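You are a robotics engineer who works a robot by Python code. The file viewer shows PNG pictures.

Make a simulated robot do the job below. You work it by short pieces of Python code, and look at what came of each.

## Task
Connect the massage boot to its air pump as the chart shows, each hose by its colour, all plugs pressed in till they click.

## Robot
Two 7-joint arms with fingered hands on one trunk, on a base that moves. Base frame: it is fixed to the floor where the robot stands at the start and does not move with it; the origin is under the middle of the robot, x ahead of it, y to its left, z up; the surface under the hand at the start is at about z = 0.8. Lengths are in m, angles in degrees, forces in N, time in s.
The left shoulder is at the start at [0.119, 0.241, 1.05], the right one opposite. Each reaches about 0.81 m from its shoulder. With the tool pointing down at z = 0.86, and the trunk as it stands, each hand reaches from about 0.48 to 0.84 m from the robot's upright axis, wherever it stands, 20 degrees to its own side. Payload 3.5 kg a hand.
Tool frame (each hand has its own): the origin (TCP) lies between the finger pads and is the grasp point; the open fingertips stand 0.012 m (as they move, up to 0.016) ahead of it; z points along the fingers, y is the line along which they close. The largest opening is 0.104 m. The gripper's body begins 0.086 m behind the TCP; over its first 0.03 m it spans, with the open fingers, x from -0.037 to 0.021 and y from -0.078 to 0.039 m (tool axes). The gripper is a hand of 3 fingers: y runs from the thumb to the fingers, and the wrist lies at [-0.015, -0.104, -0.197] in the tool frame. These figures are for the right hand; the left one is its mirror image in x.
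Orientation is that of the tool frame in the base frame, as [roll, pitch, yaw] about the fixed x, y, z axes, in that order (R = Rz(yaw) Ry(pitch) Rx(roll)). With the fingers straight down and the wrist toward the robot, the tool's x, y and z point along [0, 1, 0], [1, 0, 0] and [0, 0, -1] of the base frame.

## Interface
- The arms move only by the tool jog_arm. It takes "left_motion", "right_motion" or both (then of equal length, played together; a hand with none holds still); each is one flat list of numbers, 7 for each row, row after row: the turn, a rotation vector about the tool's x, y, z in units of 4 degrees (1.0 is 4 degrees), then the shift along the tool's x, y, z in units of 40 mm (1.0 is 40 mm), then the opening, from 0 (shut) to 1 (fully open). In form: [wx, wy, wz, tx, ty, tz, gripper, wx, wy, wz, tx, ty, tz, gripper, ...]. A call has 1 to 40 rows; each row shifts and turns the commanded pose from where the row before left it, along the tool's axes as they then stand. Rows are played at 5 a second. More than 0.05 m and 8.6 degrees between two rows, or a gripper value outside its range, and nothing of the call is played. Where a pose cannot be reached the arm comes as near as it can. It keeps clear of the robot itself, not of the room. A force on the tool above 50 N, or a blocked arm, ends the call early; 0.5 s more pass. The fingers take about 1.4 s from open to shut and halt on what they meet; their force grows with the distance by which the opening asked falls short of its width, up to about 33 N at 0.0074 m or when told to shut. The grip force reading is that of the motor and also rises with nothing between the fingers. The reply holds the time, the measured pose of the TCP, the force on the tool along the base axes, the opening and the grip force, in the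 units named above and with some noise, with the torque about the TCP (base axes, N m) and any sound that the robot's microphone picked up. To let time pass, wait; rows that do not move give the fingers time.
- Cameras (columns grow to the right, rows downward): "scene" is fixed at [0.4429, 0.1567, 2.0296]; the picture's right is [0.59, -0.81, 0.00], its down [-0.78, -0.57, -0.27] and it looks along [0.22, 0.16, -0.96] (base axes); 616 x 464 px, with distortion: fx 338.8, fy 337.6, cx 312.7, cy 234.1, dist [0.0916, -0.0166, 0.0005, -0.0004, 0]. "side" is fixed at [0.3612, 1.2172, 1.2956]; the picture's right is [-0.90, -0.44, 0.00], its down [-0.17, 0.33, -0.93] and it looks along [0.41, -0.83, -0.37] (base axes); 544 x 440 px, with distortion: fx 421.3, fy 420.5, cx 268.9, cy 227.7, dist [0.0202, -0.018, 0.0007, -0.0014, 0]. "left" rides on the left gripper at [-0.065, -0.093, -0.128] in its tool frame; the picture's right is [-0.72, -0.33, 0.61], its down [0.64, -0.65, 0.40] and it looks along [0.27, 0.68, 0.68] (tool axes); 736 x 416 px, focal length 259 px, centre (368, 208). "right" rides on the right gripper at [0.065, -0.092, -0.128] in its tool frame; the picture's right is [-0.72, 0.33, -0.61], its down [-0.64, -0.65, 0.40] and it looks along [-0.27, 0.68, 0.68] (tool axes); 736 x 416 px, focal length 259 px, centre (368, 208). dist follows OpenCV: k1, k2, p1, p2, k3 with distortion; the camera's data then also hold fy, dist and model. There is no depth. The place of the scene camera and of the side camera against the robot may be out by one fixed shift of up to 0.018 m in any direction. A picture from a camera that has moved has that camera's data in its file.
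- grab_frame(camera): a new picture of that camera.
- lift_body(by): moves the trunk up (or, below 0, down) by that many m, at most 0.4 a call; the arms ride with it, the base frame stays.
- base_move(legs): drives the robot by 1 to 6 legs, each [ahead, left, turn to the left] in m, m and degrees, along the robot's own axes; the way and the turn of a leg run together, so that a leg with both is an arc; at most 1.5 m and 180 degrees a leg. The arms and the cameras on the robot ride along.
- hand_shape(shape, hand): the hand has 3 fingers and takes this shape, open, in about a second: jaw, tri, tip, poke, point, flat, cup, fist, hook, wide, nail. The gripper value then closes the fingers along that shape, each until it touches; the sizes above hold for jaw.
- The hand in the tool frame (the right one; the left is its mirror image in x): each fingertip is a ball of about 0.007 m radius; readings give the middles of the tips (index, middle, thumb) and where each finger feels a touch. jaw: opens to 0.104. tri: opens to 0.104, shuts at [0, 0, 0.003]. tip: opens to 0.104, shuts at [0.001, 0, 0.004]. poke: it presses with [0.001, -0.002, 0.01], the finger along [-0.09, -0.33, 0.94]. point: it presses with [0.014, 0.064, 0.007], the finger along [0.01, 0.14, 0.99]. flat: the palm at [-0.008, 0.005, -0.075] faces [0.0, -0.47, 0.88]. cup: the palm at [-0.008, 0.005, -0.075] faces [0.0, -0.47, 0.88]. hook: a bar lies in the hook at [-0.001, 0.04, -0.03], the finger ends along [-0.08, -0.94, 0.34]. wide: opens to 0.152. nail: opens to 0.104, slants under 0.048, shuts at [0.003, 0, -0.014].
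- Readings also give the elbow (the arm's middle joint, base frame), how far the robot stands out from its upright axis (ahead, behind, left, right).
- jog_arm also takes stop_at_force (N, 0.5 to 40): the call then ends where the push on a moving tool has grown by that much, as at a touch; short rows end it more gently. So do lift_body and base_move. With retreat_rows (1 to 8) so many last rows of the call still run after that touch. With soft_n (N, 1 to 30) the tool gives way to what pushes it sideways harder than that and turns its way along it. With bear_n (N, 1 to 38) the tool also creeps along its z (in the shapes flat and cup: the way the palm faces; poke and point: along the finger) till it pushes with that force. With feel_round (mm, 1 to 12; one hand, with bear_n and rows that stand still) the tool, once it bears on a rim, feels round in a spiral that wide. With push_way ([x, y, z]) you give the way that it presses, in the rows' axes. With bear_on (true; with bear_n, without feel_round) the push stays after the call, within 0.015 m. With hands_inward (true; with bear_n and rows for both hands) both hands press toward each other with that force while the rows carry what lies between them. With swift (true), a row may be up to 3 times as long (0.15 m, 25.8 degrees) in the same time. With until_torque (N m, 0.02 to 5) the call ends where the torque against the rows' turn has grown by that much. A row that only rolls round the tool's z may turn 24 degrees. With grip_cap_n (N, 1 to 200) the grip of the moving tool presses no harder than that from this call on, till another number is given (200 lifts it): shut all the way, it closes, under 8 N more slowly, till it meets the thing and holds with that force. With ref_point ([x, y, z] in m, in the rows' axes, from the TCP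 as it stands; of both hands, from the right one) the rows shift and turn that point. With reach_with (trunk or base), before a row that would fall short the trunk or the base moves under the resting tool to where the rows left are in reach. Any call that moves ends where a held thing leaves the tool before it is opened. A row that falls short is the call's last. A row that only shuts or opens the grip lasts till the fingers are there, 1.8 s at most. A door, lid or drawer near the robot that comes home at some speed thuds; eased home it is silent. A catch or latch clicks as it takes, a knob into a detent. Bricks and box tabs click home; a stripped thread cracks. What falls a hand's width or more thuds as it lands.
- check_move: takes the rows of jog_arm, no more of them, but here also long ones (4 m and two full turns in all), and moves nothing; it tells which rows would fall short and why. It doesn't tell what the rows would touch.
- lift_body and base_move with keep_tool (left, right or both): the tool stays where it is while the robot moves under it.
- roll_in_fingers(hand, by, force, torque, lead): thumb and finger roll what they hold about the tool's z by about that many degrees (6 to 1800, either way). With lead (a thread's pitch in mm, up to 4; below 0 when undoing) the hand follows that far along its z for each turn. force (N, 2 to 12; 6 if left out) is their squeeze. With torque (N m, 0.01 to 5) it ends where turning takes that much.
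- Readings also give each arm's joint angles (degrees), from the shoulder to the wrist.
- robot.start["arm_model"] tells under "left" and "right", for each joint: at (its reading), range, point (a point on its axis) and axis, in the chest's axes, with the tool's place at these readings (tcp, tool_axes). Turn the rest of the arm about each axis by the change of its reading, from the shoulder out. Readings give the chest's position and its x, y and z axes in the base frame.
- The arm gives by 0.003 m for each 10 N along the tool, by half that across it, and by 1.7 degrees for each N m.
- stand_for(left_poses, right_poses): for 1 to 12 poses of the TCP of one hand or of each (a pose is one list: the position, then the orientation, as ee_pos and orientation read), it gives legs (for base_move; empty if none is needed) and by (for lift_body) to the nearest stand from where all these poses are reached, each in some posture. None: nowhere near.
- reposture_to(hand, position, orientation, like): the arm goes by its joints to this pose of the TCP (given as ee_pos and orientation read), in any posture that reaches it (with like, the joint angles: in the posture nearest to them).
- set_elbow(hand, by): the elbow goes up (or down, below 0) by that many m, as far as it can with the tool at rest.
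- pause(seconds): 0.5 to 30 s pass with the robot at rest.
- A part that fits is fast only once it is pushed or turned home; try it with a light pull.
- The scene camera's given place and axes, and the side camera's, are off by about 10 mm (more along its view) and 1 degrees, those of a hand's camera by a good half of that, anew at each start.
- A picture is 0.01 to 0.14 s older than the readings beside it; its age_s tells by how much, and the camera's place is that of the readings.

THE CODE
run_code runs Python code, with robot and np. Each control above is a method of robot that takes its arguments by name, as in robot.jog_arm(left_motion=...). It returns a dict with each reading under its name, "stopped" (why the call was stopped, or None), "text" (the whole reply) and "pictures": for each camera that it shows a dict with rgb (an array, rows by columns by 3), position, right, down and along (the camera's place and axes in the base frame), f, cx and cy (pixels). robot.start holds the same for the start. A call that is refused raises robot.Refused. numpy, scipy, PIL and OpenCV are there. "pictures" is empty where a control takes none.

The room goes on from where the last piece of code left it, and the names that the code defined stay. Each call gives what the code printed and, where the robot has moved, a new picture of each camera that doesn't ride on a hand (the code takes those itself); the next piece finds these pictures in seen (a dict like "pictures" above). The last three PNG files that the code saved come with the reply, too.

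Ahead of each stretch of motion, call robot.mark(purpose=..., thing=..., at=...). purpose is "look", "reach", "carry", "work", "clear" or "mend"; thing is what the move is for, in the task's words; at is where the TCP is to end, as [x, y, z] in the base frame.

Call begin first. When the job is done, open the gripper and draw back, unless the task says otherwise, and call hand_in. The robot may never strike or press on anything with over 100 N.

Request:
begin()

```text
The code runs in /workdir/runs/start0.
clock: 0.0
left_ee_pos: [0.3549, 0.3976, 0.996]
left_orientation: [-180.0, 0.1, 90.0]
left_contact_force: [-0.7, 0.3, -0.5]
left_ft_torque: [0.02, -0.02, 0.0]
left_grip_width: 0.1039
left_grasp_force: 0.1
left_shape: jaw
left_fingertips: [[-0.0053, 0.0581, 0.0031], [0.0113, 0.0596, 0.0043], [-0.0008, -0.059, 0.0025]]
left_joint angles: [9.9, 71.0, 60.5, 138.5, 92.4, -110.6, 33.8]
left_elbow: [0.1235, 0.5325, 0.9758]
right_ee_pos: [0.5177, 0.0048, 1.0773]
right_orientation: [-180.0, -0.1, 90.0]
right_contact_force: [1.1, 0.0, -1.0]
right_ft_torque: [0.0, 0.0, 0.01]
right_grip_width: 0.1035
right_grasp_force: 0.0
right_shape: jaw
right_fingertips: [[0.006, 0.0582, 0.003], [-0.0104, 0.0592, 0.0039], [0.0, -0.0589, 0.0021]]
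right_joint angles: [120.2, 7.1, -61.6, 94.6, 67.0, -115.2, 76.5]
right_elbow: [0.4072, -0.2506, 1.1381]
trunk travel left (down, up): [-0.15, 0.604]
robot x, y, heading: [0.001, 0.0033, 0.1]
stands out: [0.593, 0.24, 0.603, 0.316]
chest position: [0.0989, -0.0004, 1.0564]
chest axes: [[0.9606, 0.0, -0.2779], [0.0, 1.0, 0.0], [0.2779, 0.0, 0.9606]]
at 0 s; pictures: scene, side
```

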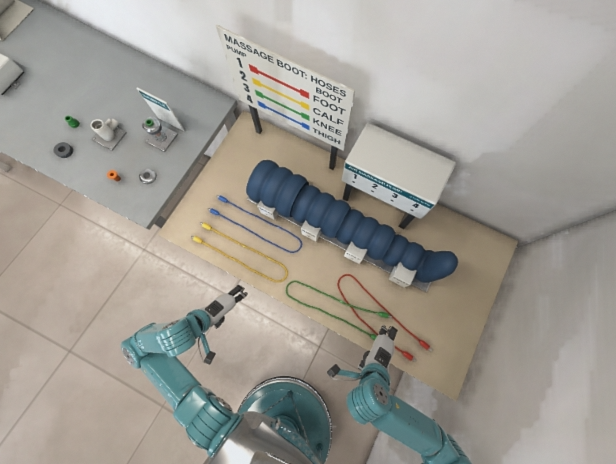

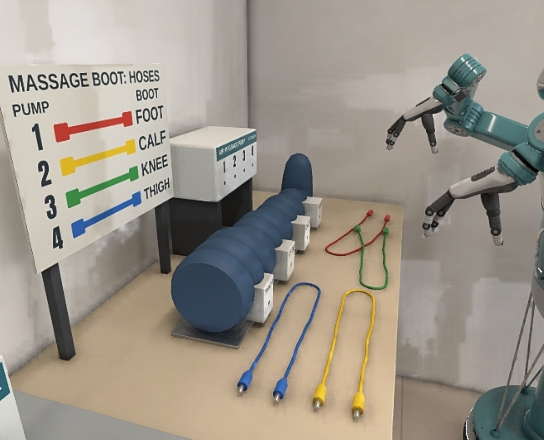

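```python
from PIL import Image
import cv2, json
print(robot.start.keys())
P={}
for c in ['scene','side','left','right']:
    r=robot.grab_frame(camera=c)
    P[c]=r['pictures'][c]
    print(c,{k:v for k,v in P[c].items() if k!='rgb'})
def up(a,box,s,name):
    im=Image.fromarray(a).crop(box); im=im.resize((int(im.width*s),int(im.height*s)),Image.BICUBIC); im.save(name)
up(P['scene']['rgb'],(160,10,520,410),3.5,'a.png')
up(P['left']['rgb'],(0,0,736,416),2,'b.png')
up(P['right']['rgb'],(0,0,736,416),2,'c.png')
print(robot.start['arm_model'])
```

```text
dict_keys(['stopped', 'text', 'clock', 'left_ee_pos', 'left_orientation', 'left_contact_force', 'left_ft_torque', 'left_grip_width', 'left_grasp_force', 'left_shape', 'left_fingertips', 'left_joint angles', 'left_elbow', 'right_ee_pos', 'right_orientation', 'right_contact_force', 'right_ft_torque', 'right_grip_width', 'right_grasp_force', 'right_shape', 'right_fingertips', 'right_joint angles', 'right_elbow', 'trunk travel left (down, up)', 'robot x, y, heading', 'stands out', 'chest position', 'chest axes', 'pictures', 'arm_model'])
scene {'position': array([0.4429, 0.1567, 2.0296]), 'right': array([ 0.589 , -0.8081,  0.    ]), 'down': array([-0.7783, -0.5673, -0.2693]), 'along': array([ 0.2176,  0.1586, -0.9631]), 'f': 338.8, 'cx': 312.7, 'cy': 234.1, 'fy': 337.6, 'dist': array([ 0.0916, -0.0166,  0.0005, -0.0004,  0.    ]), 'model': 'radial', 'age_s': 0.074}
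side {'position': array([0.3612, 1.2172, 1.2956]), 'right': array([-0.896, -0.444,  0.   ]), 'down': array([-0.1657,  0.3343, -0.9278]), 'along': array([ 0.4119, -0.8313, -0.3731]), 'f': 421.3, 'cx': 268.9, 'cy': 227.7, 'fy': 420.5, 'dist': array([ 0.0202, -0.018 ,  0.0007, -0.0014,  0.    ]), 'model': 'radial', 'age_s': 0.06}
left {'position': array([0.2627, 0.3323, 1.1242]), 'right': array([-0.3255, -0.7198, -0.6131]), 'down': array([-0.653 ,  0.64  , -0.4049]), 'along': array([ 0.6839,  0.2686, -0.6784]), 'f': 259.2, 'cx': 368.0, 'cy': 208.0, 'age_s': 0.05}
right {'position': array([0.4233, 0.0701, 1.2056]), 'right': array([ 0.3248, -0.7198,  0.6135]), 'down': array([-0.6539, -0.6396, -0.4042]), 'along': array([ 0.6833, -0.2698, -0.6785]), 'f': 259.2, 'cx': 368.0, 'cy': 208.0, 'age_s': 0.03}
{'left': {'at': [9.92, 71.02, 60.47, 138.54, 92.42, -110.56, 33.83], 'range': [[-66.0, 170.0], [-23.0, 147.0], [-147.0, 147.0], [2.0, 144.0], [-164.0, 164.0], [-115.0, 115.0], [-172.0, 172.0]], 'point': [[0.02, 0.1735, 0.0], [0.02, 0.2405, 0.0], [0.0251, 0.3261, -0.029], [0.0468, 0.5339, -0.0709], [0.0718, 0.5115, 0.0165], [0.1069, 0.4128, 0.1742], [0.1509, 0.4128, 0.1412]], 'axis': [[0.0, -1.0, 0.0], [0.9851, 0.0, 0.1722], [-0.056, -0.9456, 0.3204], [0.9374, -0.1603, -0.3092], [-0.1856, 0.5212, -0.833], [-0.3341, -0.8307, -0.4454], [-0.8, 0.0001, 0.6]], 'slides': [False, False, False, False, False, False, False], 'tcp': [0.2621, 0.3977, 0.0137], 'tool_axes': [[0.0001, 1.0, 0.0], [0.9606, -0.0001, 0.2779], [0.2779, 0.0, -0.9606]]}, 'right': {'at': [120.19, 7.11, -61.62, 94.58, 66.99, -115.16, 76.48], 'range': [[-66.0, 170.0], [-23.0, 147.0], [-147.0, 147.0], [2.0, 144.0], [-164.0, 164.0], [-115.0, 115.0], [-172.0, 172.0]], 'point': [[0.02, -0.1735, 0.0], [0.02, -0.2405, 0.0], [0.0976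, -0.2517, 0.0451], [0.2745, -0.2528, 0.1639], [0.2798, -0.1759, 0.217], [0.2395, -0.0093, 0.2973], [0.2835, -0.0093, 0.2643]], 'axis': [[0.0, -1.0, 0.0], [0.5028, 0.0, -0.8644], [0.8577, -0.1238, 0.499], [-0.4933, -0.4716, 0.731], [-0.2129, 0.8802, 0.4242], [0.5834, -0.2337, 0.7778], [0.7999, -0.0004, -0.6001]], 'slides': [False, False, False, False, False, False, False], 'tcp': [0.3946, 0.0058, 0.1368], 'tool_axes': [[0.0003, 1.0, -0.0003], [0.9607, -0.0002, 0.2777], [0.2777, -0.0003, -0.9607]]}}
at 0 s; pictures: a.png, b.png, c.png
```

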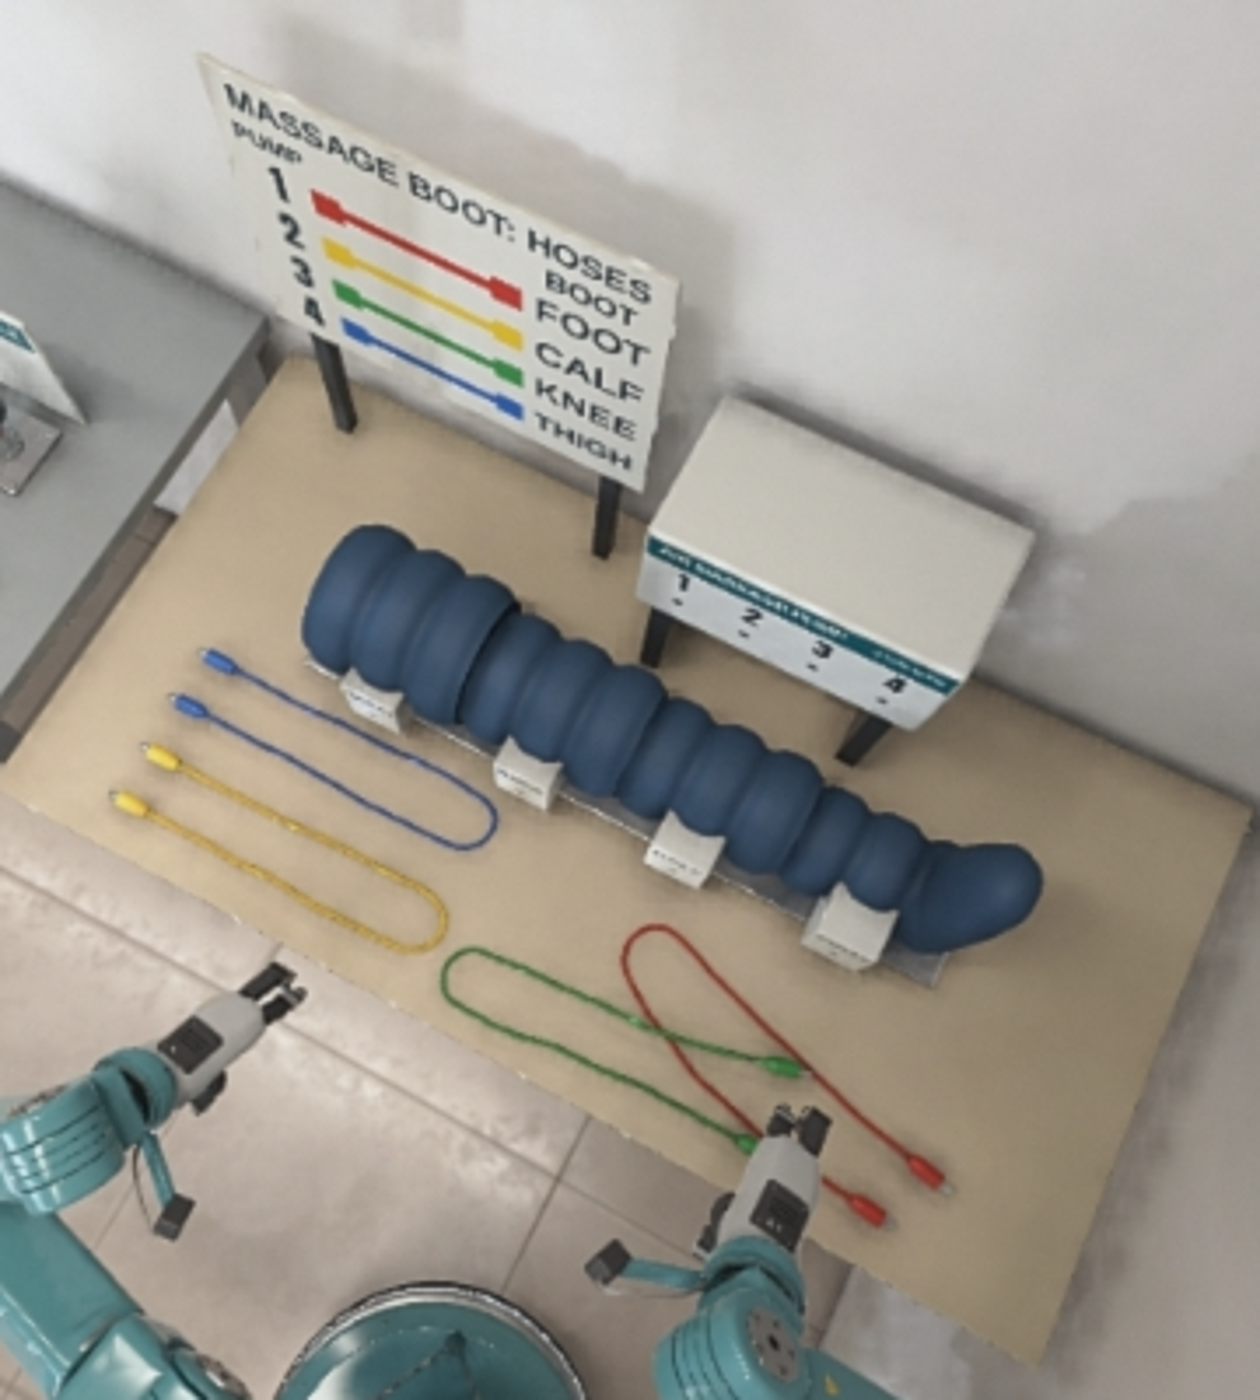

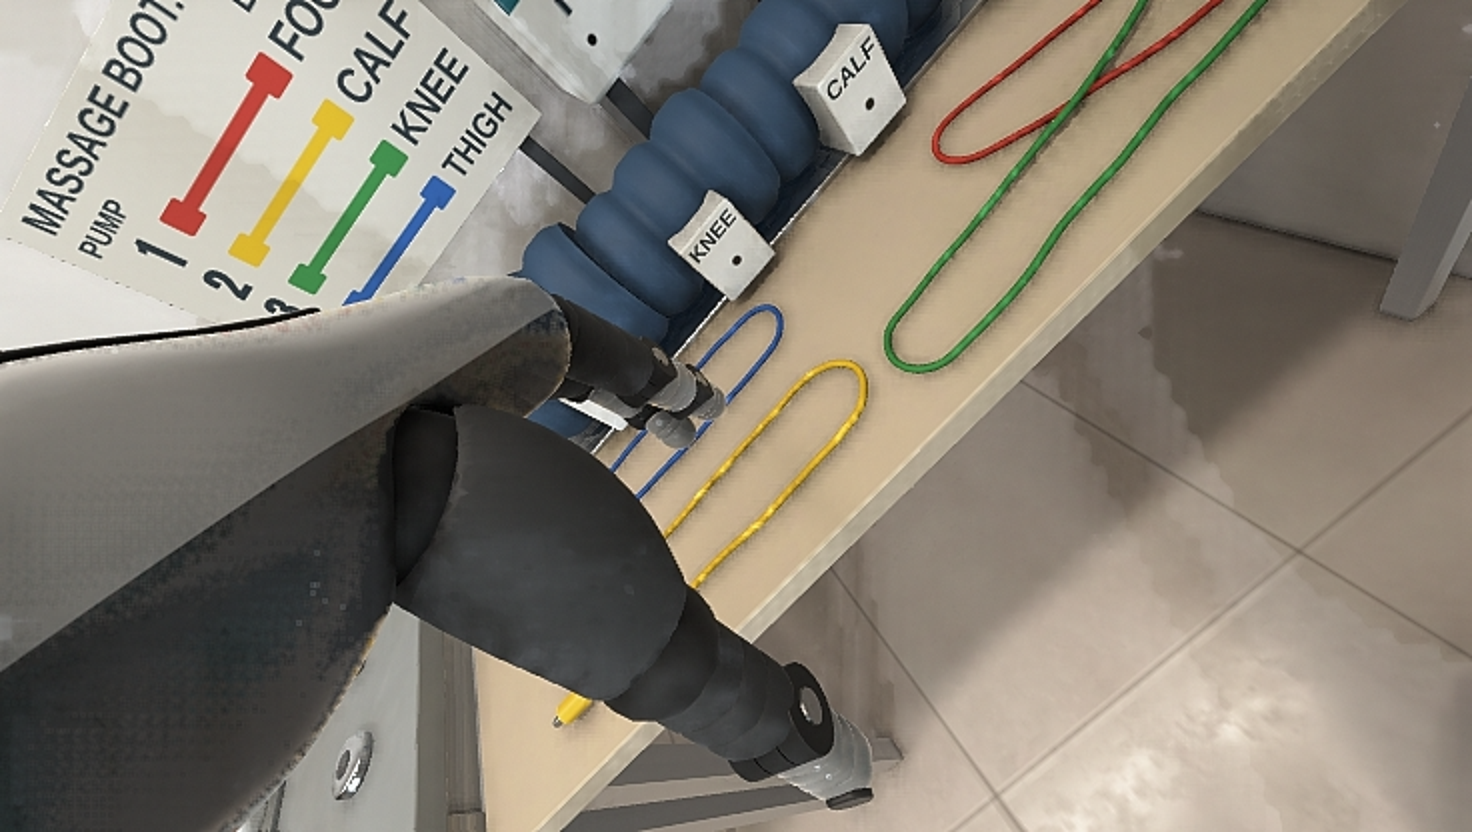

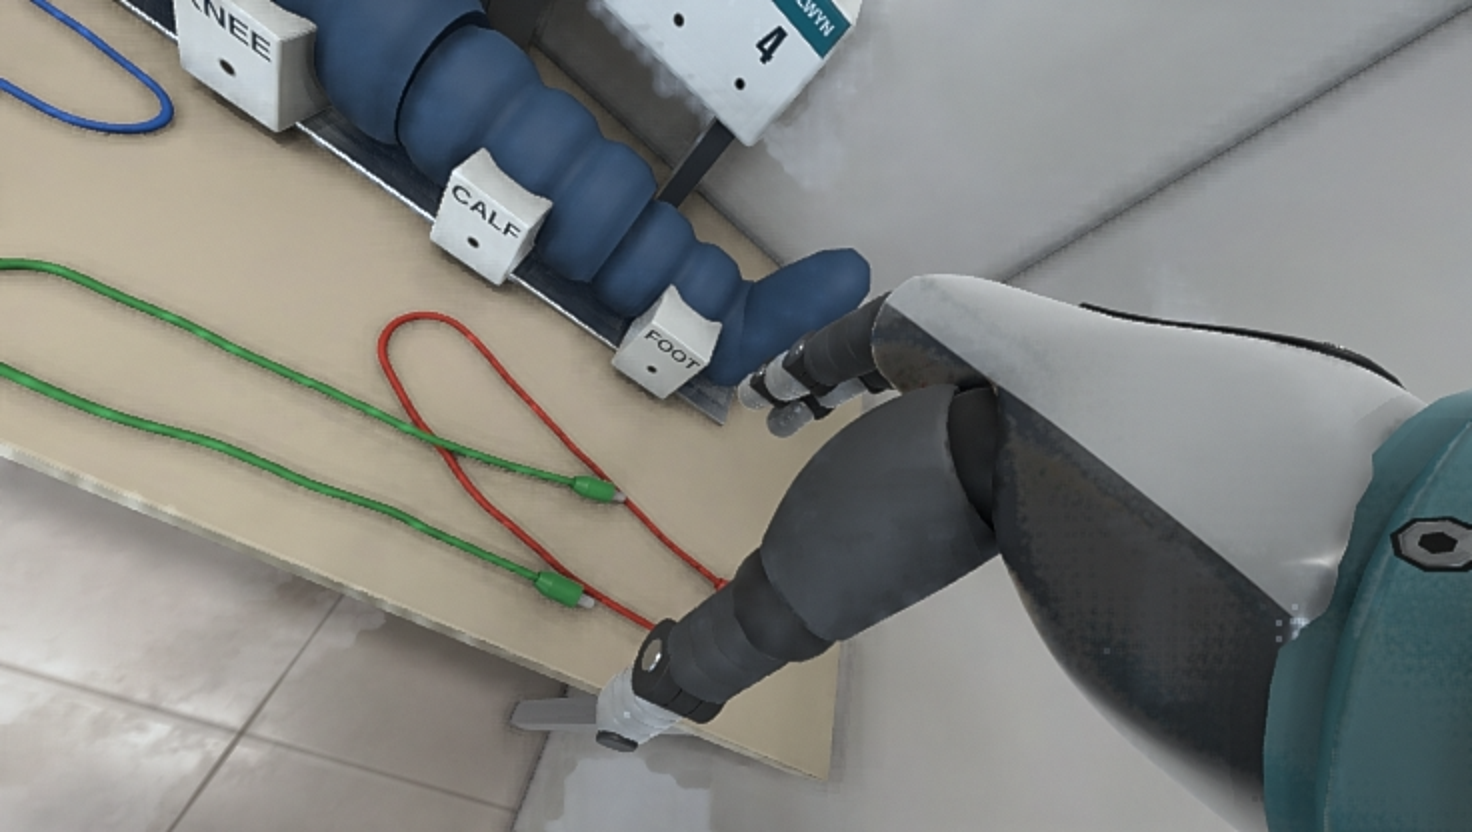

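```python
def avg(c,n=6):
    fr=[robot.grab_frame(camera=c)['pictures'][c] for _ in range(n)]
    p=dict(fr[-1]); p['rgb']=np.clip(np.mean([f['rgb'].astype(float) for f in fr],0)+.5,0,255).astype(np.uint8)
    for k in ['position','right','down','along']: p[k]=np.mean([f[k] for f in fr],0)
    return p
P0={c:avg(c) for c in ['scene','side','left','right']}
from PIL import ImageDraw
def crop(p,box,s,name=None,grid=10,pts=None):
    a=p['rgb'] if isinstance(p,dict) else p
    x0,y0,x1,y1=box
    im=Image.fromarray(a).crop(box); im=im.resize((int(im.width*s),int(im.height*s)),Image.BICUBIC)
    d=ImageDraw.Draw(im)
    if grid:
        for x in range((x0//grid+1)*grid,x1,grid):
            X=(x-x0+.5)*s; d.line([(X,0),(X,6)],fill=(255,0,255)); d.text((X-8,7),str(x),fill=(255,0,255))
        for y in range((y0//grid+1)*grid,y1,grid):
            Y=(y-y0+.5)*s; d.line([(0,Y),(6,Y)],fill=(255,0,255)); d.text((8,Y-5),str(y),fill=(255,0,255))
    if pts is not None:
        for (u,v) in pts:
            X=(u-x0+.5)*s;Y=(v-y0+.5)*s
            d.line([(X-5,Y),(X+5,Y)],fill=(255,0,255)); d.line([(X,Y-5),(X,Y+5)],fill=(255,0,255))
    if name: im.save(name)
    return im
crop(P0['side'],(160,110,420,440),4.5,'a.png')
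crop(P0['scene'],(180,180,330,300),8,'b.png')
crop(P0['scene'],(310,150,470,380),6,'c.png')
```

```text
at 0 s; pictures: a.png, b.png, c.png
```

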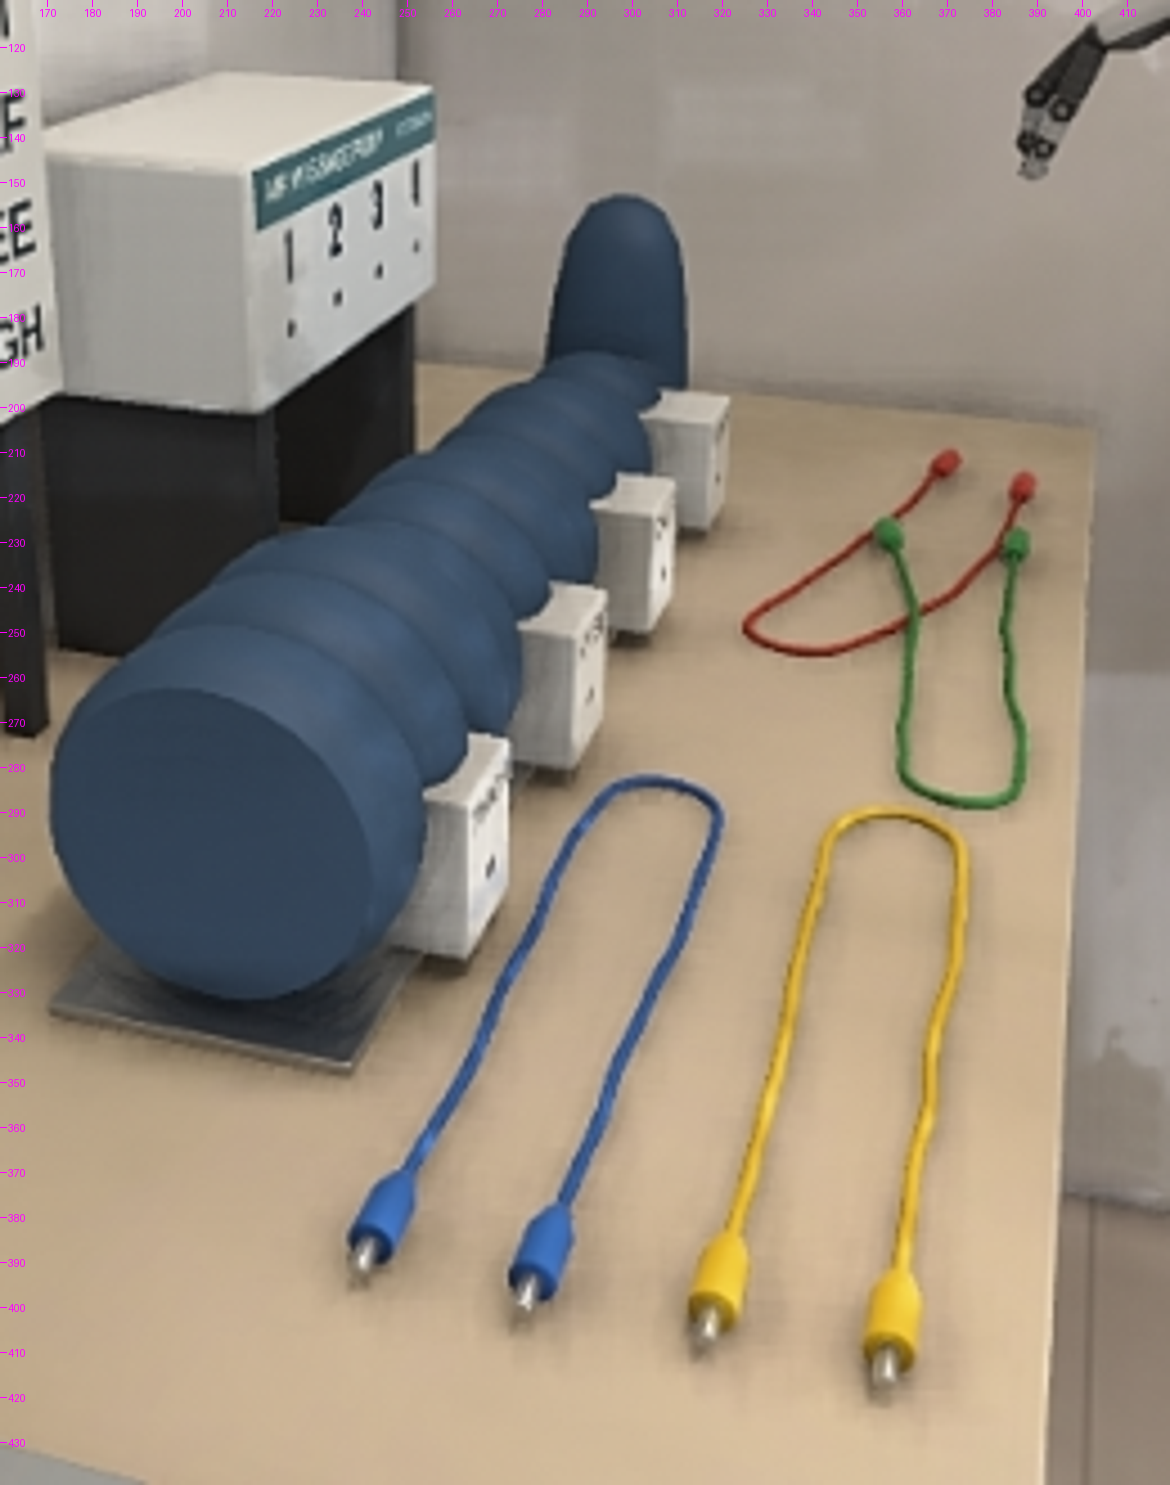

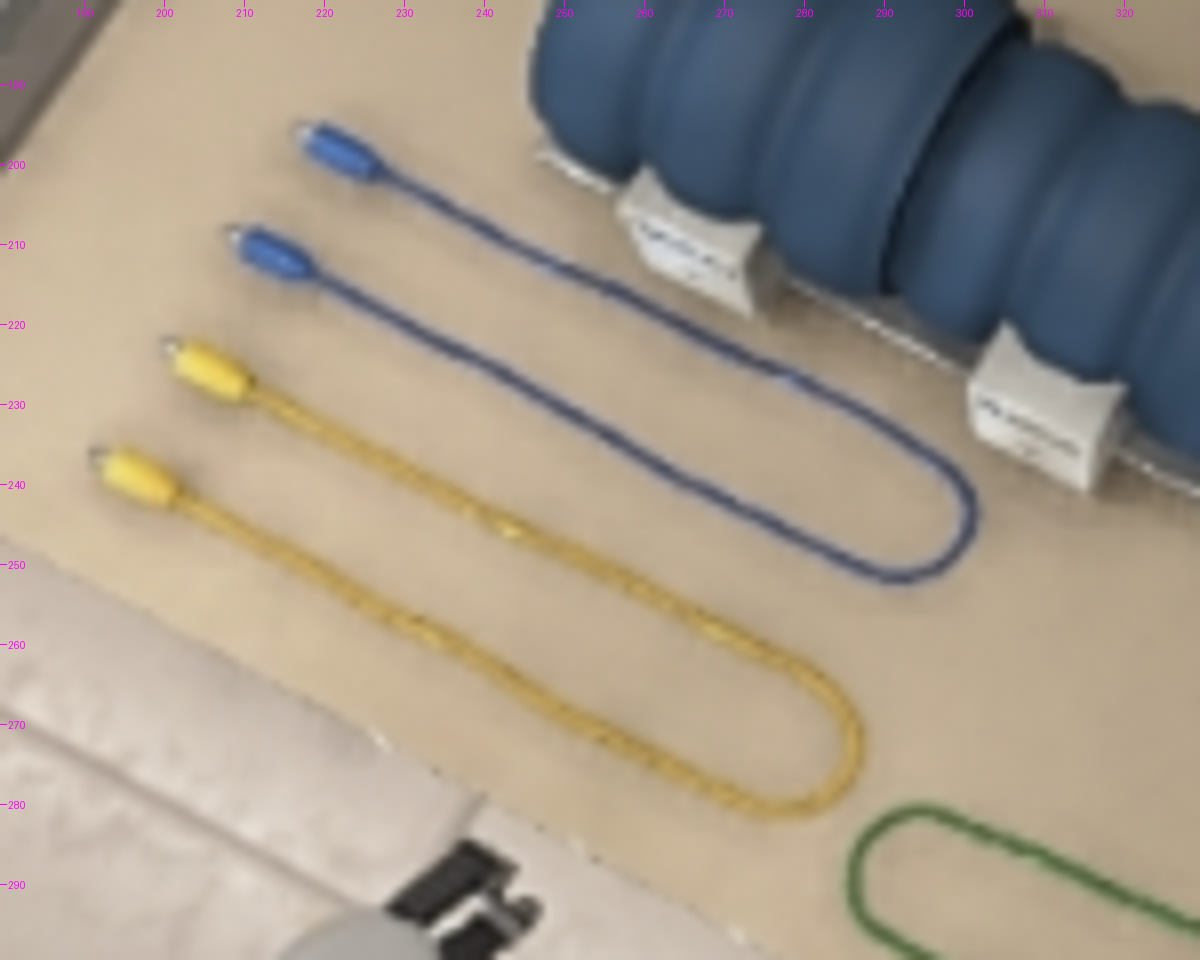

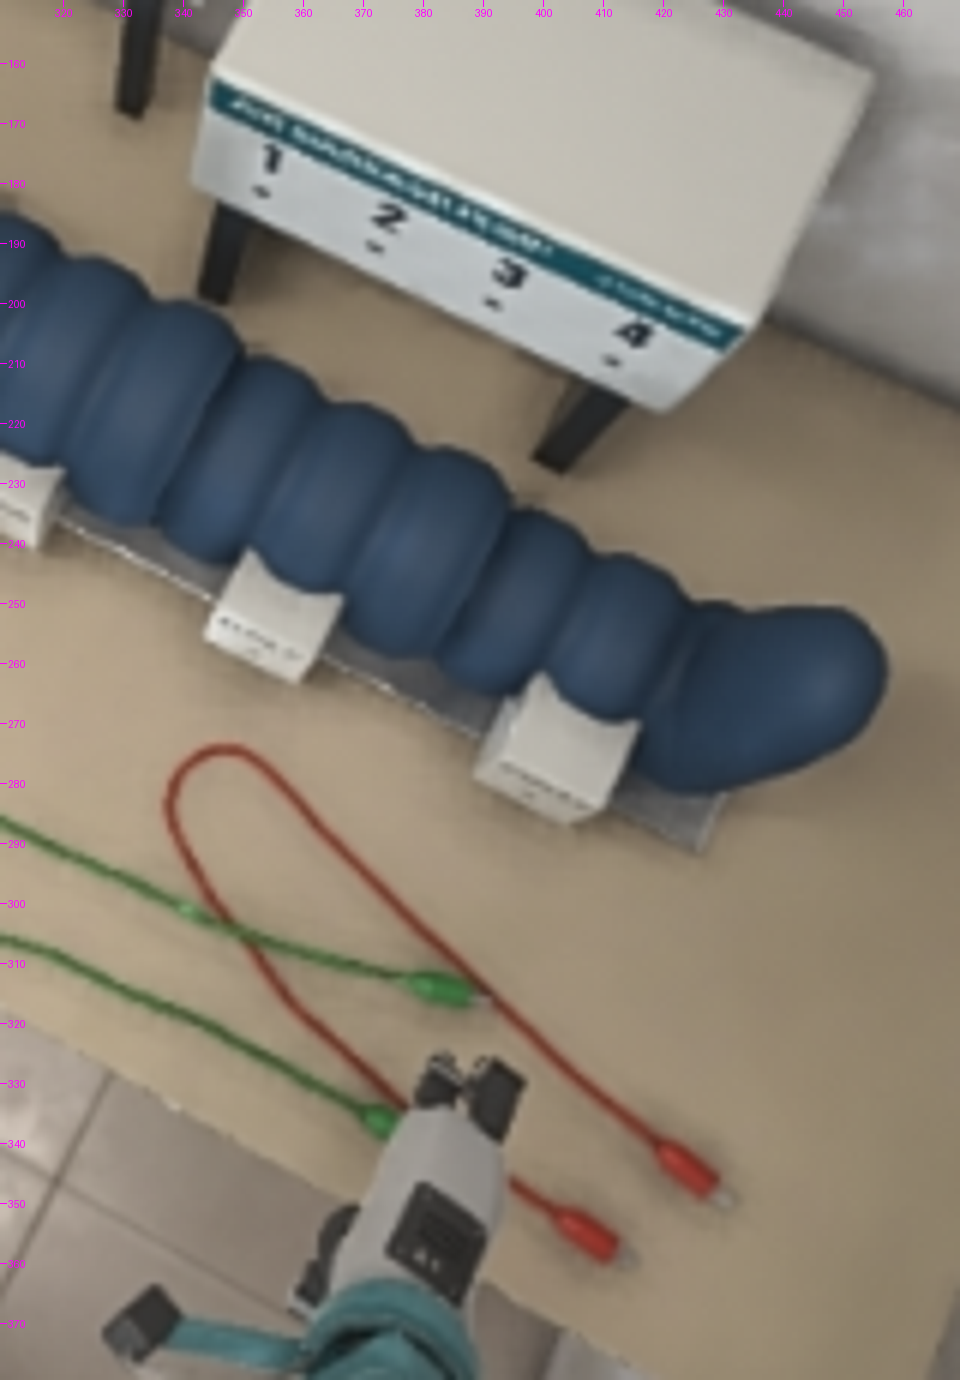

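```python
crop(P0['left'],(260,0,540,200),5,'a.png')
crop(P0['right'],(70,0,420,220),4,'b.png')
crop(P0['right'],(180,140,430,400),5,'c.png')
```

```text
at 0 s; pictures: a.png, b.png, c.png
```

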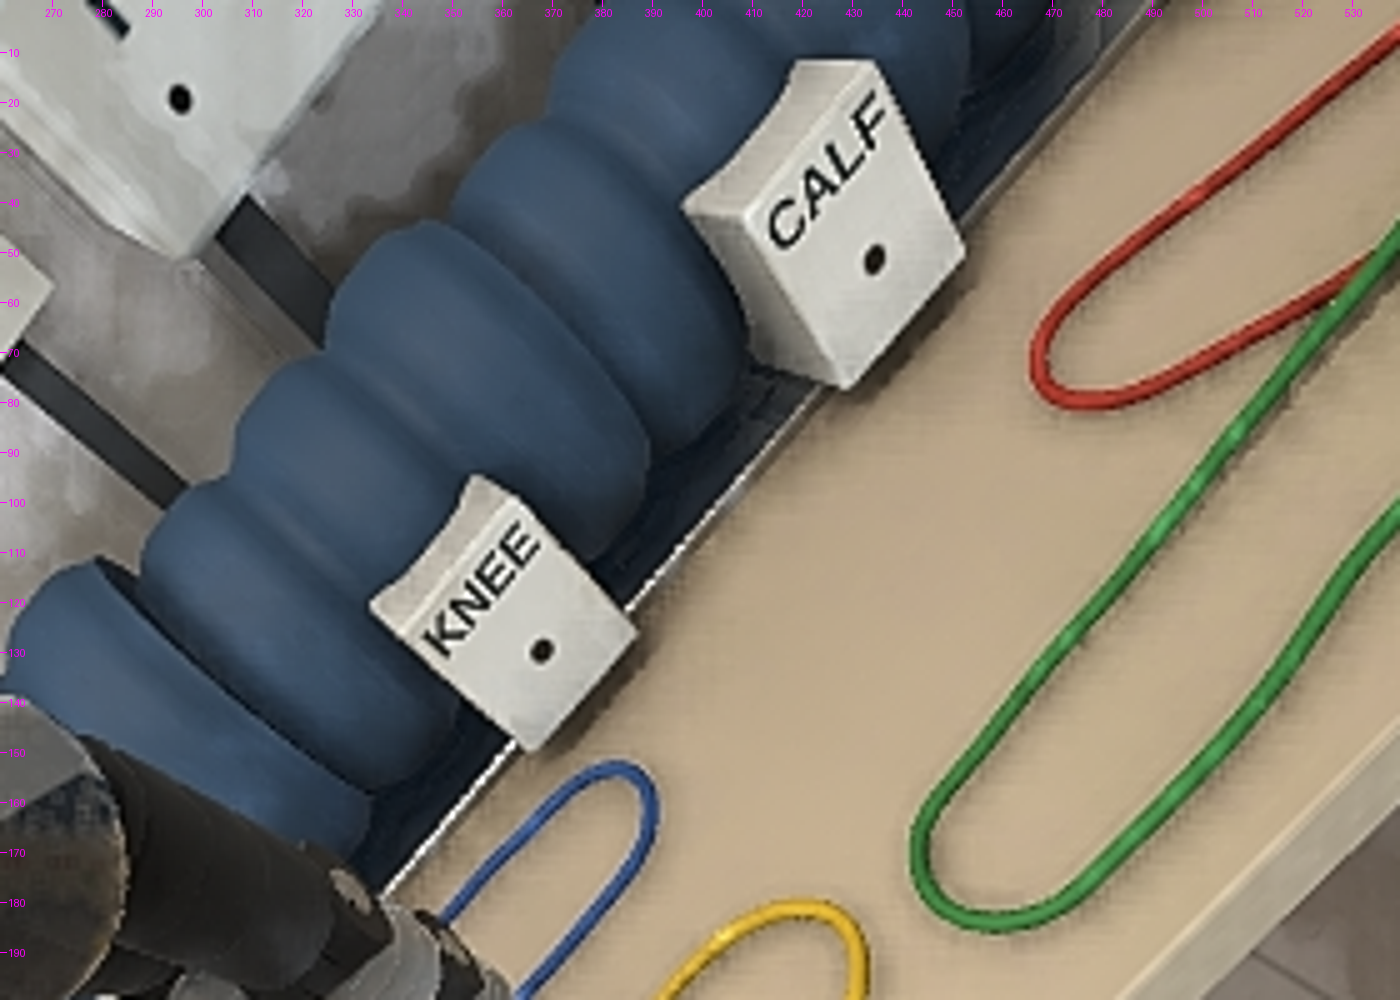

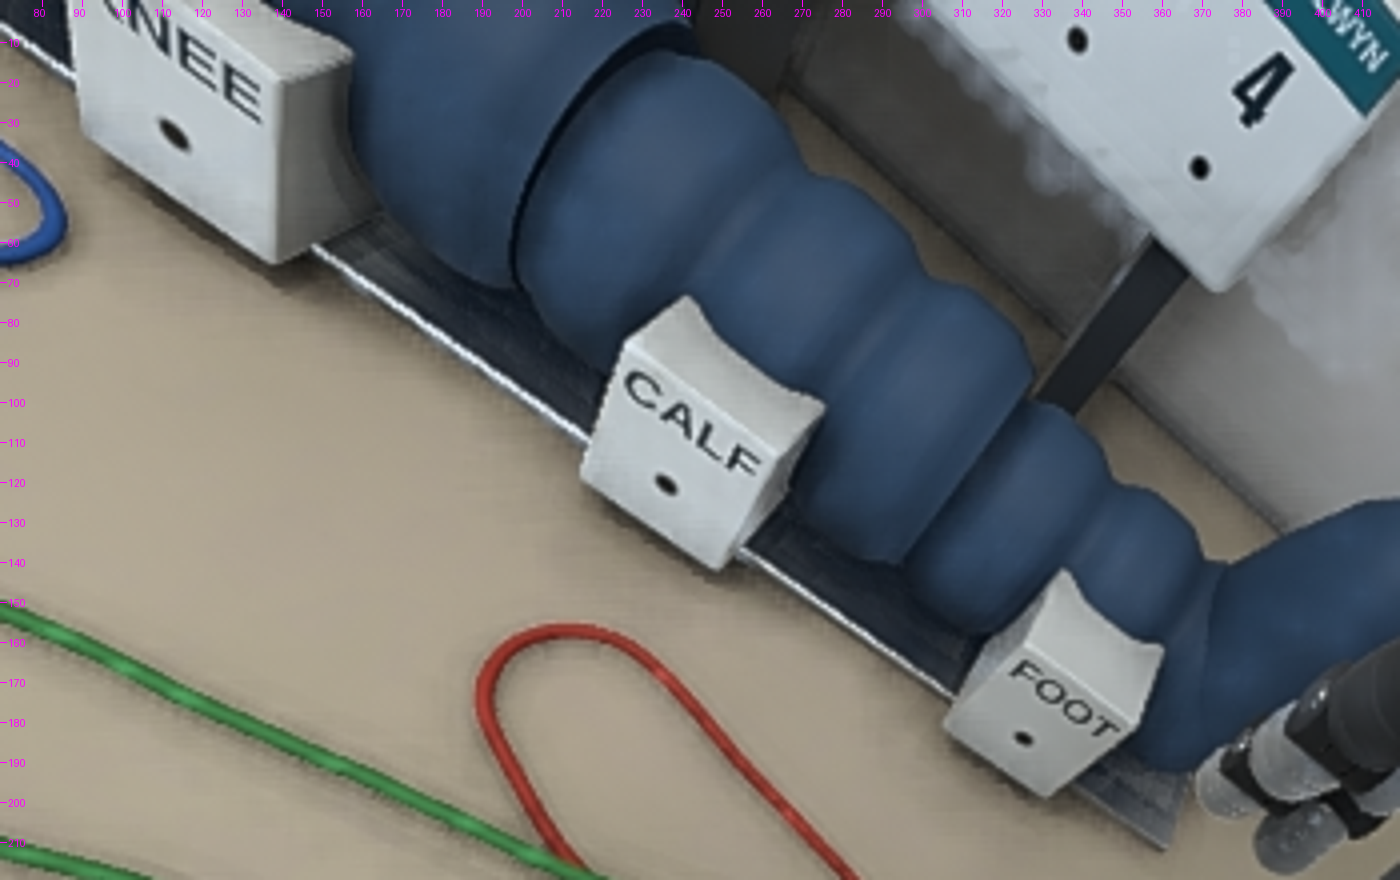

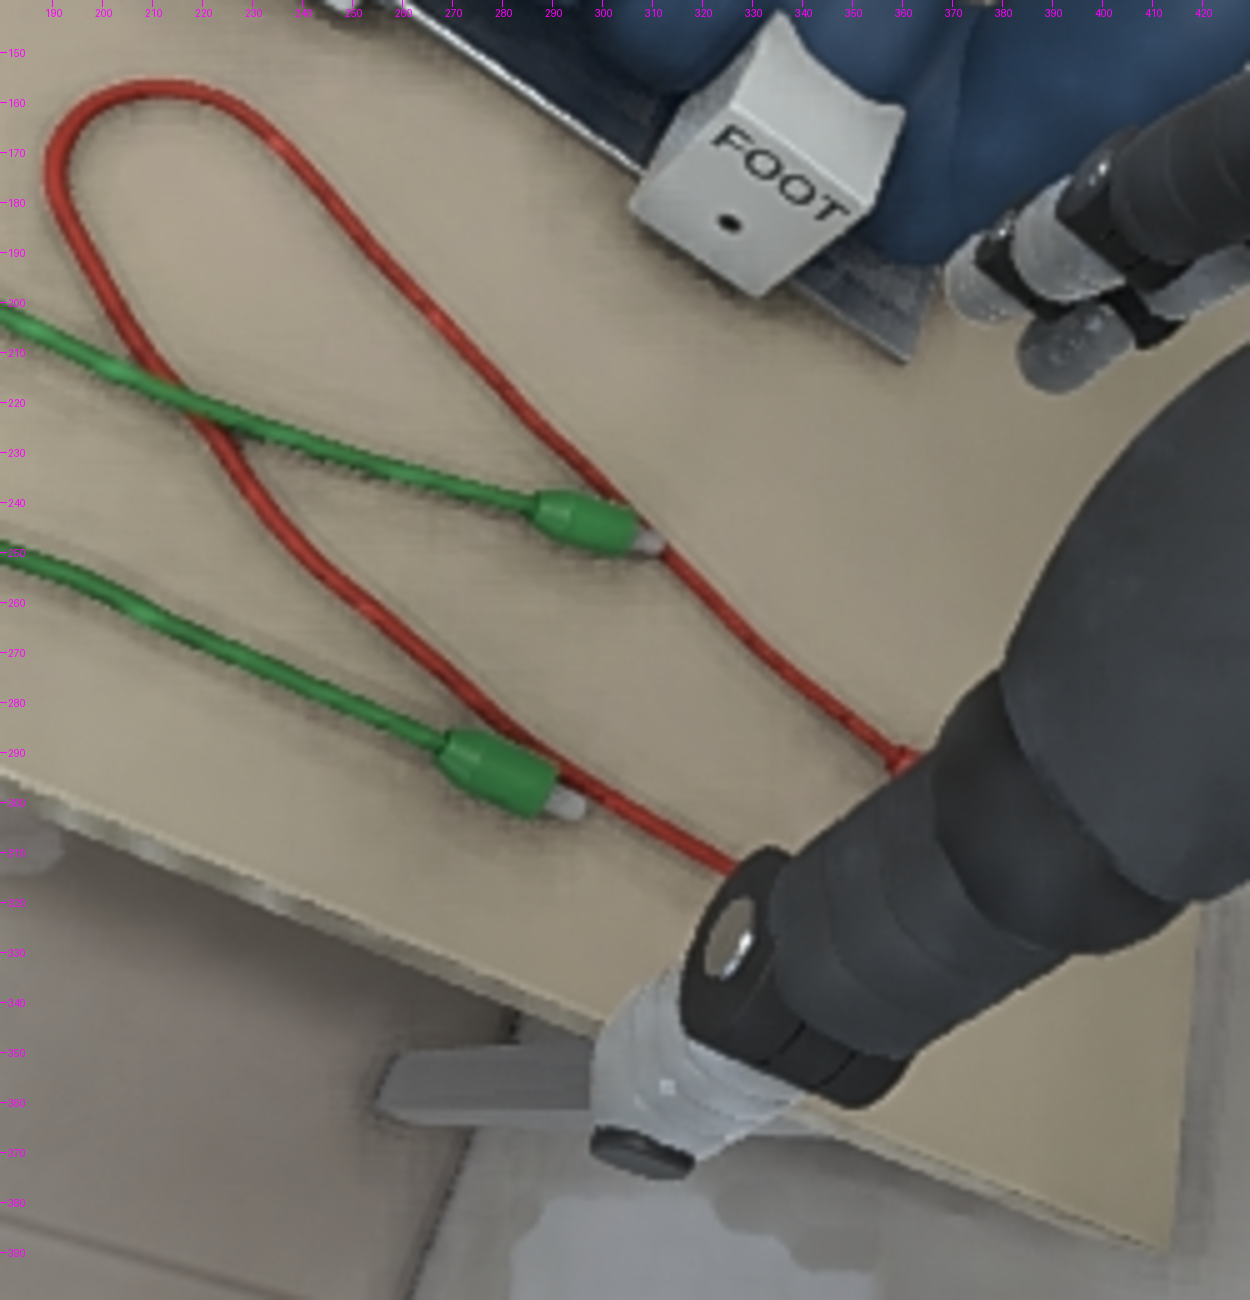

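```python
from scipy.spatial.transform import Rotation as Rot
from scipy.optimize import least_squares
np.set_printoptions(precision=4,suppress=True,linewidth=160)
CAL={c:np.zeros(6) for c in ['scene','side','left','right']}  # rotvec (cam axes), shift (cam axes)
def camRT(p,cal):
    R=np.array([p['right'],p['down'],p['along']]).T
    u,_,vt=np.linalg.svd(R); R=u@vt
    return R@Rot.from_rotvec(cal[:3]).as_matrix(), np.array(p['position'])+R@cal[3:]
def proj(p,X,cal=None):
    if cal is None: cal=CAL[p['name']]
    R,t=camRT(p,cal); Xc=(np.atleast_2d(X)-t)@R
    x=Xc[:,0]/Xc[:,2]; y=Xc[:,1]/Xc[:,2]
    if 'dist' in p:
        k1,k2,p1,p2,k3=p['dist']; r2=x*x+y*y; f=1+k1*r2+k2*r2*r2+k3*r2**3
        x,y=x*f+2*p1*x*y+p2*(r2+2*x*x), y*f+p1*(r2+2*y*y)+2*p2*x*y
    return np.stack([p['f']*x+p['cx']-.5,p.get('fy',p['f'])*y+p['cy']-.5],1)
def ray(p,uv,cal=None):
    if cal is None: cal=CAL[p['name']]
    R,t=camRT(p,cal)
    K=np.array([[p['f'],0,p['cx']-.5],[0,p.get('fy',p['f']),p['cy']-.5],[0,0,1.]])
    xy=cv2.undistortPoints(np.array(uv,float).reshape(1,1,2),K,np.array(p.get('dist',np.zeros(5)),float)).ravel()
    d=R@np.array([xy[0],xy[1],1]); return t,d/np.linalg.norm(d)
def onz(p,uv,z):
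    t,d=ray(p,uv); return t+d*(z-t[2])/d[2]
def tri(rs):
    A=np.zeros((3,3));b=np.zeros(3)
    for t,d in rs:
        M=np.eye(3)-np.outer(d,d);A+=M;b+=M@t
    return np.linalg.solve(A,b)
for c in P0: P0[c]['name']=c
OBS=[]
def add(p,org,s,d,sig=0.5):
    for k,(X,Y) in d.items(): OBS.append((p,k,np.array([org[0]+X/s-.5,org[1]+Y/s-.5]),sig))
add(P0['side'],(160,110),4.5,dict(p1=(291,328),p2=(337,297),p3=(379,271),p4=(416,246),thigh=(491,867),knee=(591,694),calf=(663,573),foot=(719,458)),.4)
add(P0['side'],(160,110),4.5,dict(bAt=(361,1272),bBt=(523,1310),yAt=(704,1342),yBt=(884,1385),bAr=(405,1172),bBr=(563,1203),yAr=(733,1236),yBr=(903,1270),
  fTL=(716,422),fTR=(728,397),fBL=(708,530),cTL=(658,511),cTR=(675,480),cBL=(647,632),kTL=(581,629),kTR=(606,590),kBL=(571,768),gAc=(888,533),gBc=(1016,543),rAc=(946,463),rBc=(1022,487)),1.)
add(P0['scene'],(180,180),8,dict(bAt=(297,130),bAr=(383,170),bBt=(230,232),bBr=(315,272),yAt=(165,345),yAr=(252,390),yBt=(93,455),yBr=(180,497)),.8)
add(P0['scene'],(180,180),8,dict(knee=(1028,449),thigh=(690,278)),1.)
add(P0['scene'],(310,150),6,dict(p1=(261,191),p2=(375,247),p3=(492,303),p4=(612,360),calf=(254,654),foot=(531,795)),.4)
add(P0['scene'],(310,150),6,dict(plR=(702,853),gAr=(408,983),gAt=(490,1000),gBr=(362,1112),rAr=(658,1146),gAc=(443,989),rAc=(688,1169),rBc=(587,1235)),.8)
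add(P0['left'],(260,0),5,dict(p1=(180,99),calf=(874,260),knee=(541,651)),.3)
add(P0['left'],(260,0),5,dict(cTL=(745,216),cTR=(874,62),cBR=(965,252),cBL=(845,388),kTL=(402,632),kTR=(518,500),kBR=(637,633),kBL=(530,751)),.8)
add(P0['right'],(70,0),4,dict(p3=(1077,40),p4=(1200,167),knee=(174,134),calf=(666,485),foot=(1023,738)),.3)
add(P0['right'],(70,0),4,dict(cTL=(624,343),cTR=(778,453),cBR=(718,570),cBL=(581,474),kTR=(281,82),kBR=(274,264),kBL=(83,128),fTL=(1027,636),fTR=(1137,718),fBL=(944,723),plR=(1165,848)),.8)
add(P0['right'],(180,140),5,dict(gAr=(530,507),gAt=(662,545),gBr=(438,744),rAr=(890,755),gAc=(588,523),gBc=(500,773)),.8)
KNOWN={}
PT={}
def BA(verbose=True,extra=None):
    names=sorted({o[1] for o in OBS if o[1] not in KNOWN})
    names=[n for n in names if sum(o[1]==n for o in OBS)>=2]
    cams=['scene','side','left','right']
    x0=np.concatenate([CAL[c] for c in cams]+[tri([ray(o[0],o[2]) for o in OBS if o[1]==n]) for n in names])
    ob=[o for o in OBS if o[1] in names or o[1] in KNOWN]
    groups={}
    for o in ob: groups.setdefault(id(o[0]),[]).append(o)
    def res(x):
        cal={c:x[6*i:6*i+6] for i,c in enumerate(cams)}
        pts={n:x[24+3*i:27+3*i] for i,n in enumerate(names)}; pts.update(KNOWN)
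        r=[]
        for g in groups.values():
            p=g[0][0]; r.append(((proj(p,np.array([pts[o[1]] for o in g]),cal[p['name']])-np.array([o[2] for o in g]))/np.array([o[3] for o in g])[:,None]).ravel())
        for c in cams:
            sr,st=(np.radians(.8),.012) if c in('scene','side') else (np.radians(.45),.0035)
            r.append(cal[c]/np.array([sr]*3+[st]*3))
        if extra: r.append(extra(pts,cal))
        return np.concatenate(r)
    s=least_squares(res,x0,loss='soft_l1',f_scale=2,x_scale=0.01)
    for i,c in enumerate(cams): CAL[c]=s.x[6*i:6*i+6]
    cov=np.linalg.inv(s.jac.T@s.jac); sd=np.sqrt(np.diag(cov))
    for i,n in enumerate(names):
        PT[n]=s.x[24+3*i:27+3*i]
        if verbose: print(n,PT[n],sd[24+3*i:27+3*i],[ (o[0]['name'][:2],float(np.round(np.linalg.norm(proj(o[0],PT[n])[0]-o[2]),1))) for o in ob if o[1]==n])
    for c in cams: print(c,np.degrees(CAL[c][:3]),CAL[c][3:])
    print('rms',np.sqrt(np.mean(s.fun**2)))
BA()
```

```text
bAr [0.6337 0.7112 0.816 ] [0.0056 0.006  0.0063] [('si', 0.1), ('sc', 0.1)]
bAt [0.6256 0.759  0.8124] [0.0057 0.0063 0.0065] [('si', 0.0), ('sc', 0.0)]
bBr [0.574  0.702  0.8175] [0.0053 0.006  0.0063] [('si', 0.2), ('sc', 0.3)]
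bBt [0.5673 0.75   0.8123] [0.0054 0.0062 0.0065] [('si', 0.0), ('sc', 0.0)]
cBL [0.7254 0.2285 0.8177] [0.0052 0.0038 0.0054] [('si', 0.2), ('le', 0.0), ('ri', 0.1)]
cBR [0.7339 0.1671 0.8175] [0.0056 0.0038 0.0057] [('le', 0.2), ('ri', 0.2)]
cTL [0.722  0.2274 0.8961] [0.005  0.0036 0.0047] [('si', 0.1), ('le', 0.1), ('ri', 0.1)]
cTR [0.733  0.1676 0.8951] [0.0051 0.0037 0.0048] [('si', 0.4), ('le', 0.7), ('ri', 0.7)]
calf [0.7273 0.1975 0.8457] [0.0049 0.0036 0.005 ] [('si', 0.6), ('sc', 0.3), ('le', 0.2), ('ri', 0.0)]
fBL [0.7508 0.0525 0.8186] [0.006  0.0043 0.0064] [('si', 1.0), ('ri', 0.4)]
fTL [0.7492 0.053  0.8983] [0.0059 0.0041 0.0056] [('si', 1.3), ('ri', 0.4)]
fTR [ 0.7606 -0.0067  0.8964] [0.0062 0.0046 0.0058] [('si', 1.0), ('ri', 0.3)]
foot [0.7513 0.022  0.8491] [0.0055 0.0042 0.0056] [('si', 3.0), ('sc', 0.4), ('ri', 0.4)]
gAc [ 0.6368 -0.0042  0.8144] [0.005  0.0044 0.0066] [('si', 0.2), ('sc', 0.6), ('ri', 0.3)]
gAr [0.6254 0.0152 0.8206] [0.0063 0.0044 0.0105] [('sc', 0.3), ('ri', 0.2)]
gAt [ 0.646  -0.029   0.8172] [0.0065 0.005  0.0103] [('sc', 0.6), ('ri', 0.3)]
gBc [ 0.5548 -0.0254  0.8141] [0.0045 0.0045 0.007 ] [('si', 0.2), ('ri', 0.0)]
gBr [ 0.5501 -0.0039  0.8193] [0.006  0.0049 0.0148] [('sc', 0.6), ('ri', 0.3)]
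kBL [0.6989 0.4058 0.819 ] [0.0051 0.0041 0.0053] [('si', 0.3), ('le', 0.1), ('ri', 0.1)]
kBR [0.708  0.3446 0.8172] [0.0054 0.004  0.0056] [('le', 0.1), ('ri', 0.0)]
kTL [0.6956 0.4035 0.8971] [0.0052 0.004  0.0048] [('si', 0.4), ('le', 0.2)]
kTR [0.7077 0.3436 0.8939] [0.0049 0.0037 0.0047] [('si', 0.3), ('le', 0.6), ('ri', 0.5)]
knee [0.7014 0.3745 0.8465] [0.0048 0.0038 0.005 ] [('si', 0.1), ('sc', 0.2), ('le', 0.2), ('ri', 0.1)]
p1 [0.9016 0.3384 1.0127] [0.0059 0.004  0.0045] [('si', 0.0), ('sc', 0.1), ('le', 0.0)]
p2 [0.9115 0.2696 1.0128] [0.006  0.0041 0.0046] [('si', 0.1), ('sc', 0.1)]
p3 [0.9215 0.2009 1.0121] [0.0061 0.0039 0.0045] [('si', 0.0), ('sc', 0.0), ('ri', 0.0)]
p4 [0.9316 0.1324 1.0123] [0.0063 0.004  0.0045] [('si', 0.0), ('sc', 0.1), ('ri', 0.0)]
plR [ 0.7943 -0.0802  0.8109] [0.0074 0.0055 0.0085] [('sc', 0.4), ('ri', 0.2)]
rAc [ 0.6355 -0.1649  0.8141] [0.0056 0.0061 0.0075] [('si', 0.3), ('sc', 0.2)]
rAr [ 0.6371 -0.1445  0.8145] [0.0061 0.0064 0.0094] [('sc', 0.3), ('ri', 0.2)]
rBc [ 0.5723 -0.1384  0.8138] [0.0053 0.0059 0.0074] [('si', 0.0), ('sc', 0.0)]
thigh [0.6753 0.5507 0.8462] [0.0052 0.0055 0.0057] [('si', 0.1), ('sc', 0.6)]
yAr [0.5134 0.6883 0.8152] [0.005  0.0059 0.0064] [('si', 0.0), ('sc', 0.1)]
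yAt [0.5068 0.7365 0.8125] [0.0051 0.0062 0.0065] [('si', 0.1), ('sc', 0.1)]
yBr [0.4545 0.6795 0.8168] [0.0048 0.0059 0.0064] [('si', 0.1), ('sc', 0.2)]
yBt [0.4478 0.7273 0.8119] [0.0049 0.0061 0.0066] [('si', 0.2), ('sc', 0.3)]
scene [ 0.2554 -0.1621 -0.5602] [-0.0054 -0.0075 -0.008 ]
side [ 0.0279  0.8178 -0.0956] [ 0.0016 -0.0083  0.0044]
left [-0.2702 -0.3315  0.198 ] [-0.0012 -0.0009  0.0051]
right [-0.0097  0.0917 -0.5096] [-0.0001  0.0038 -0.0029]
rms 0.6592222790998197
at 0 s; pictures: none, as the robot has not moved
```

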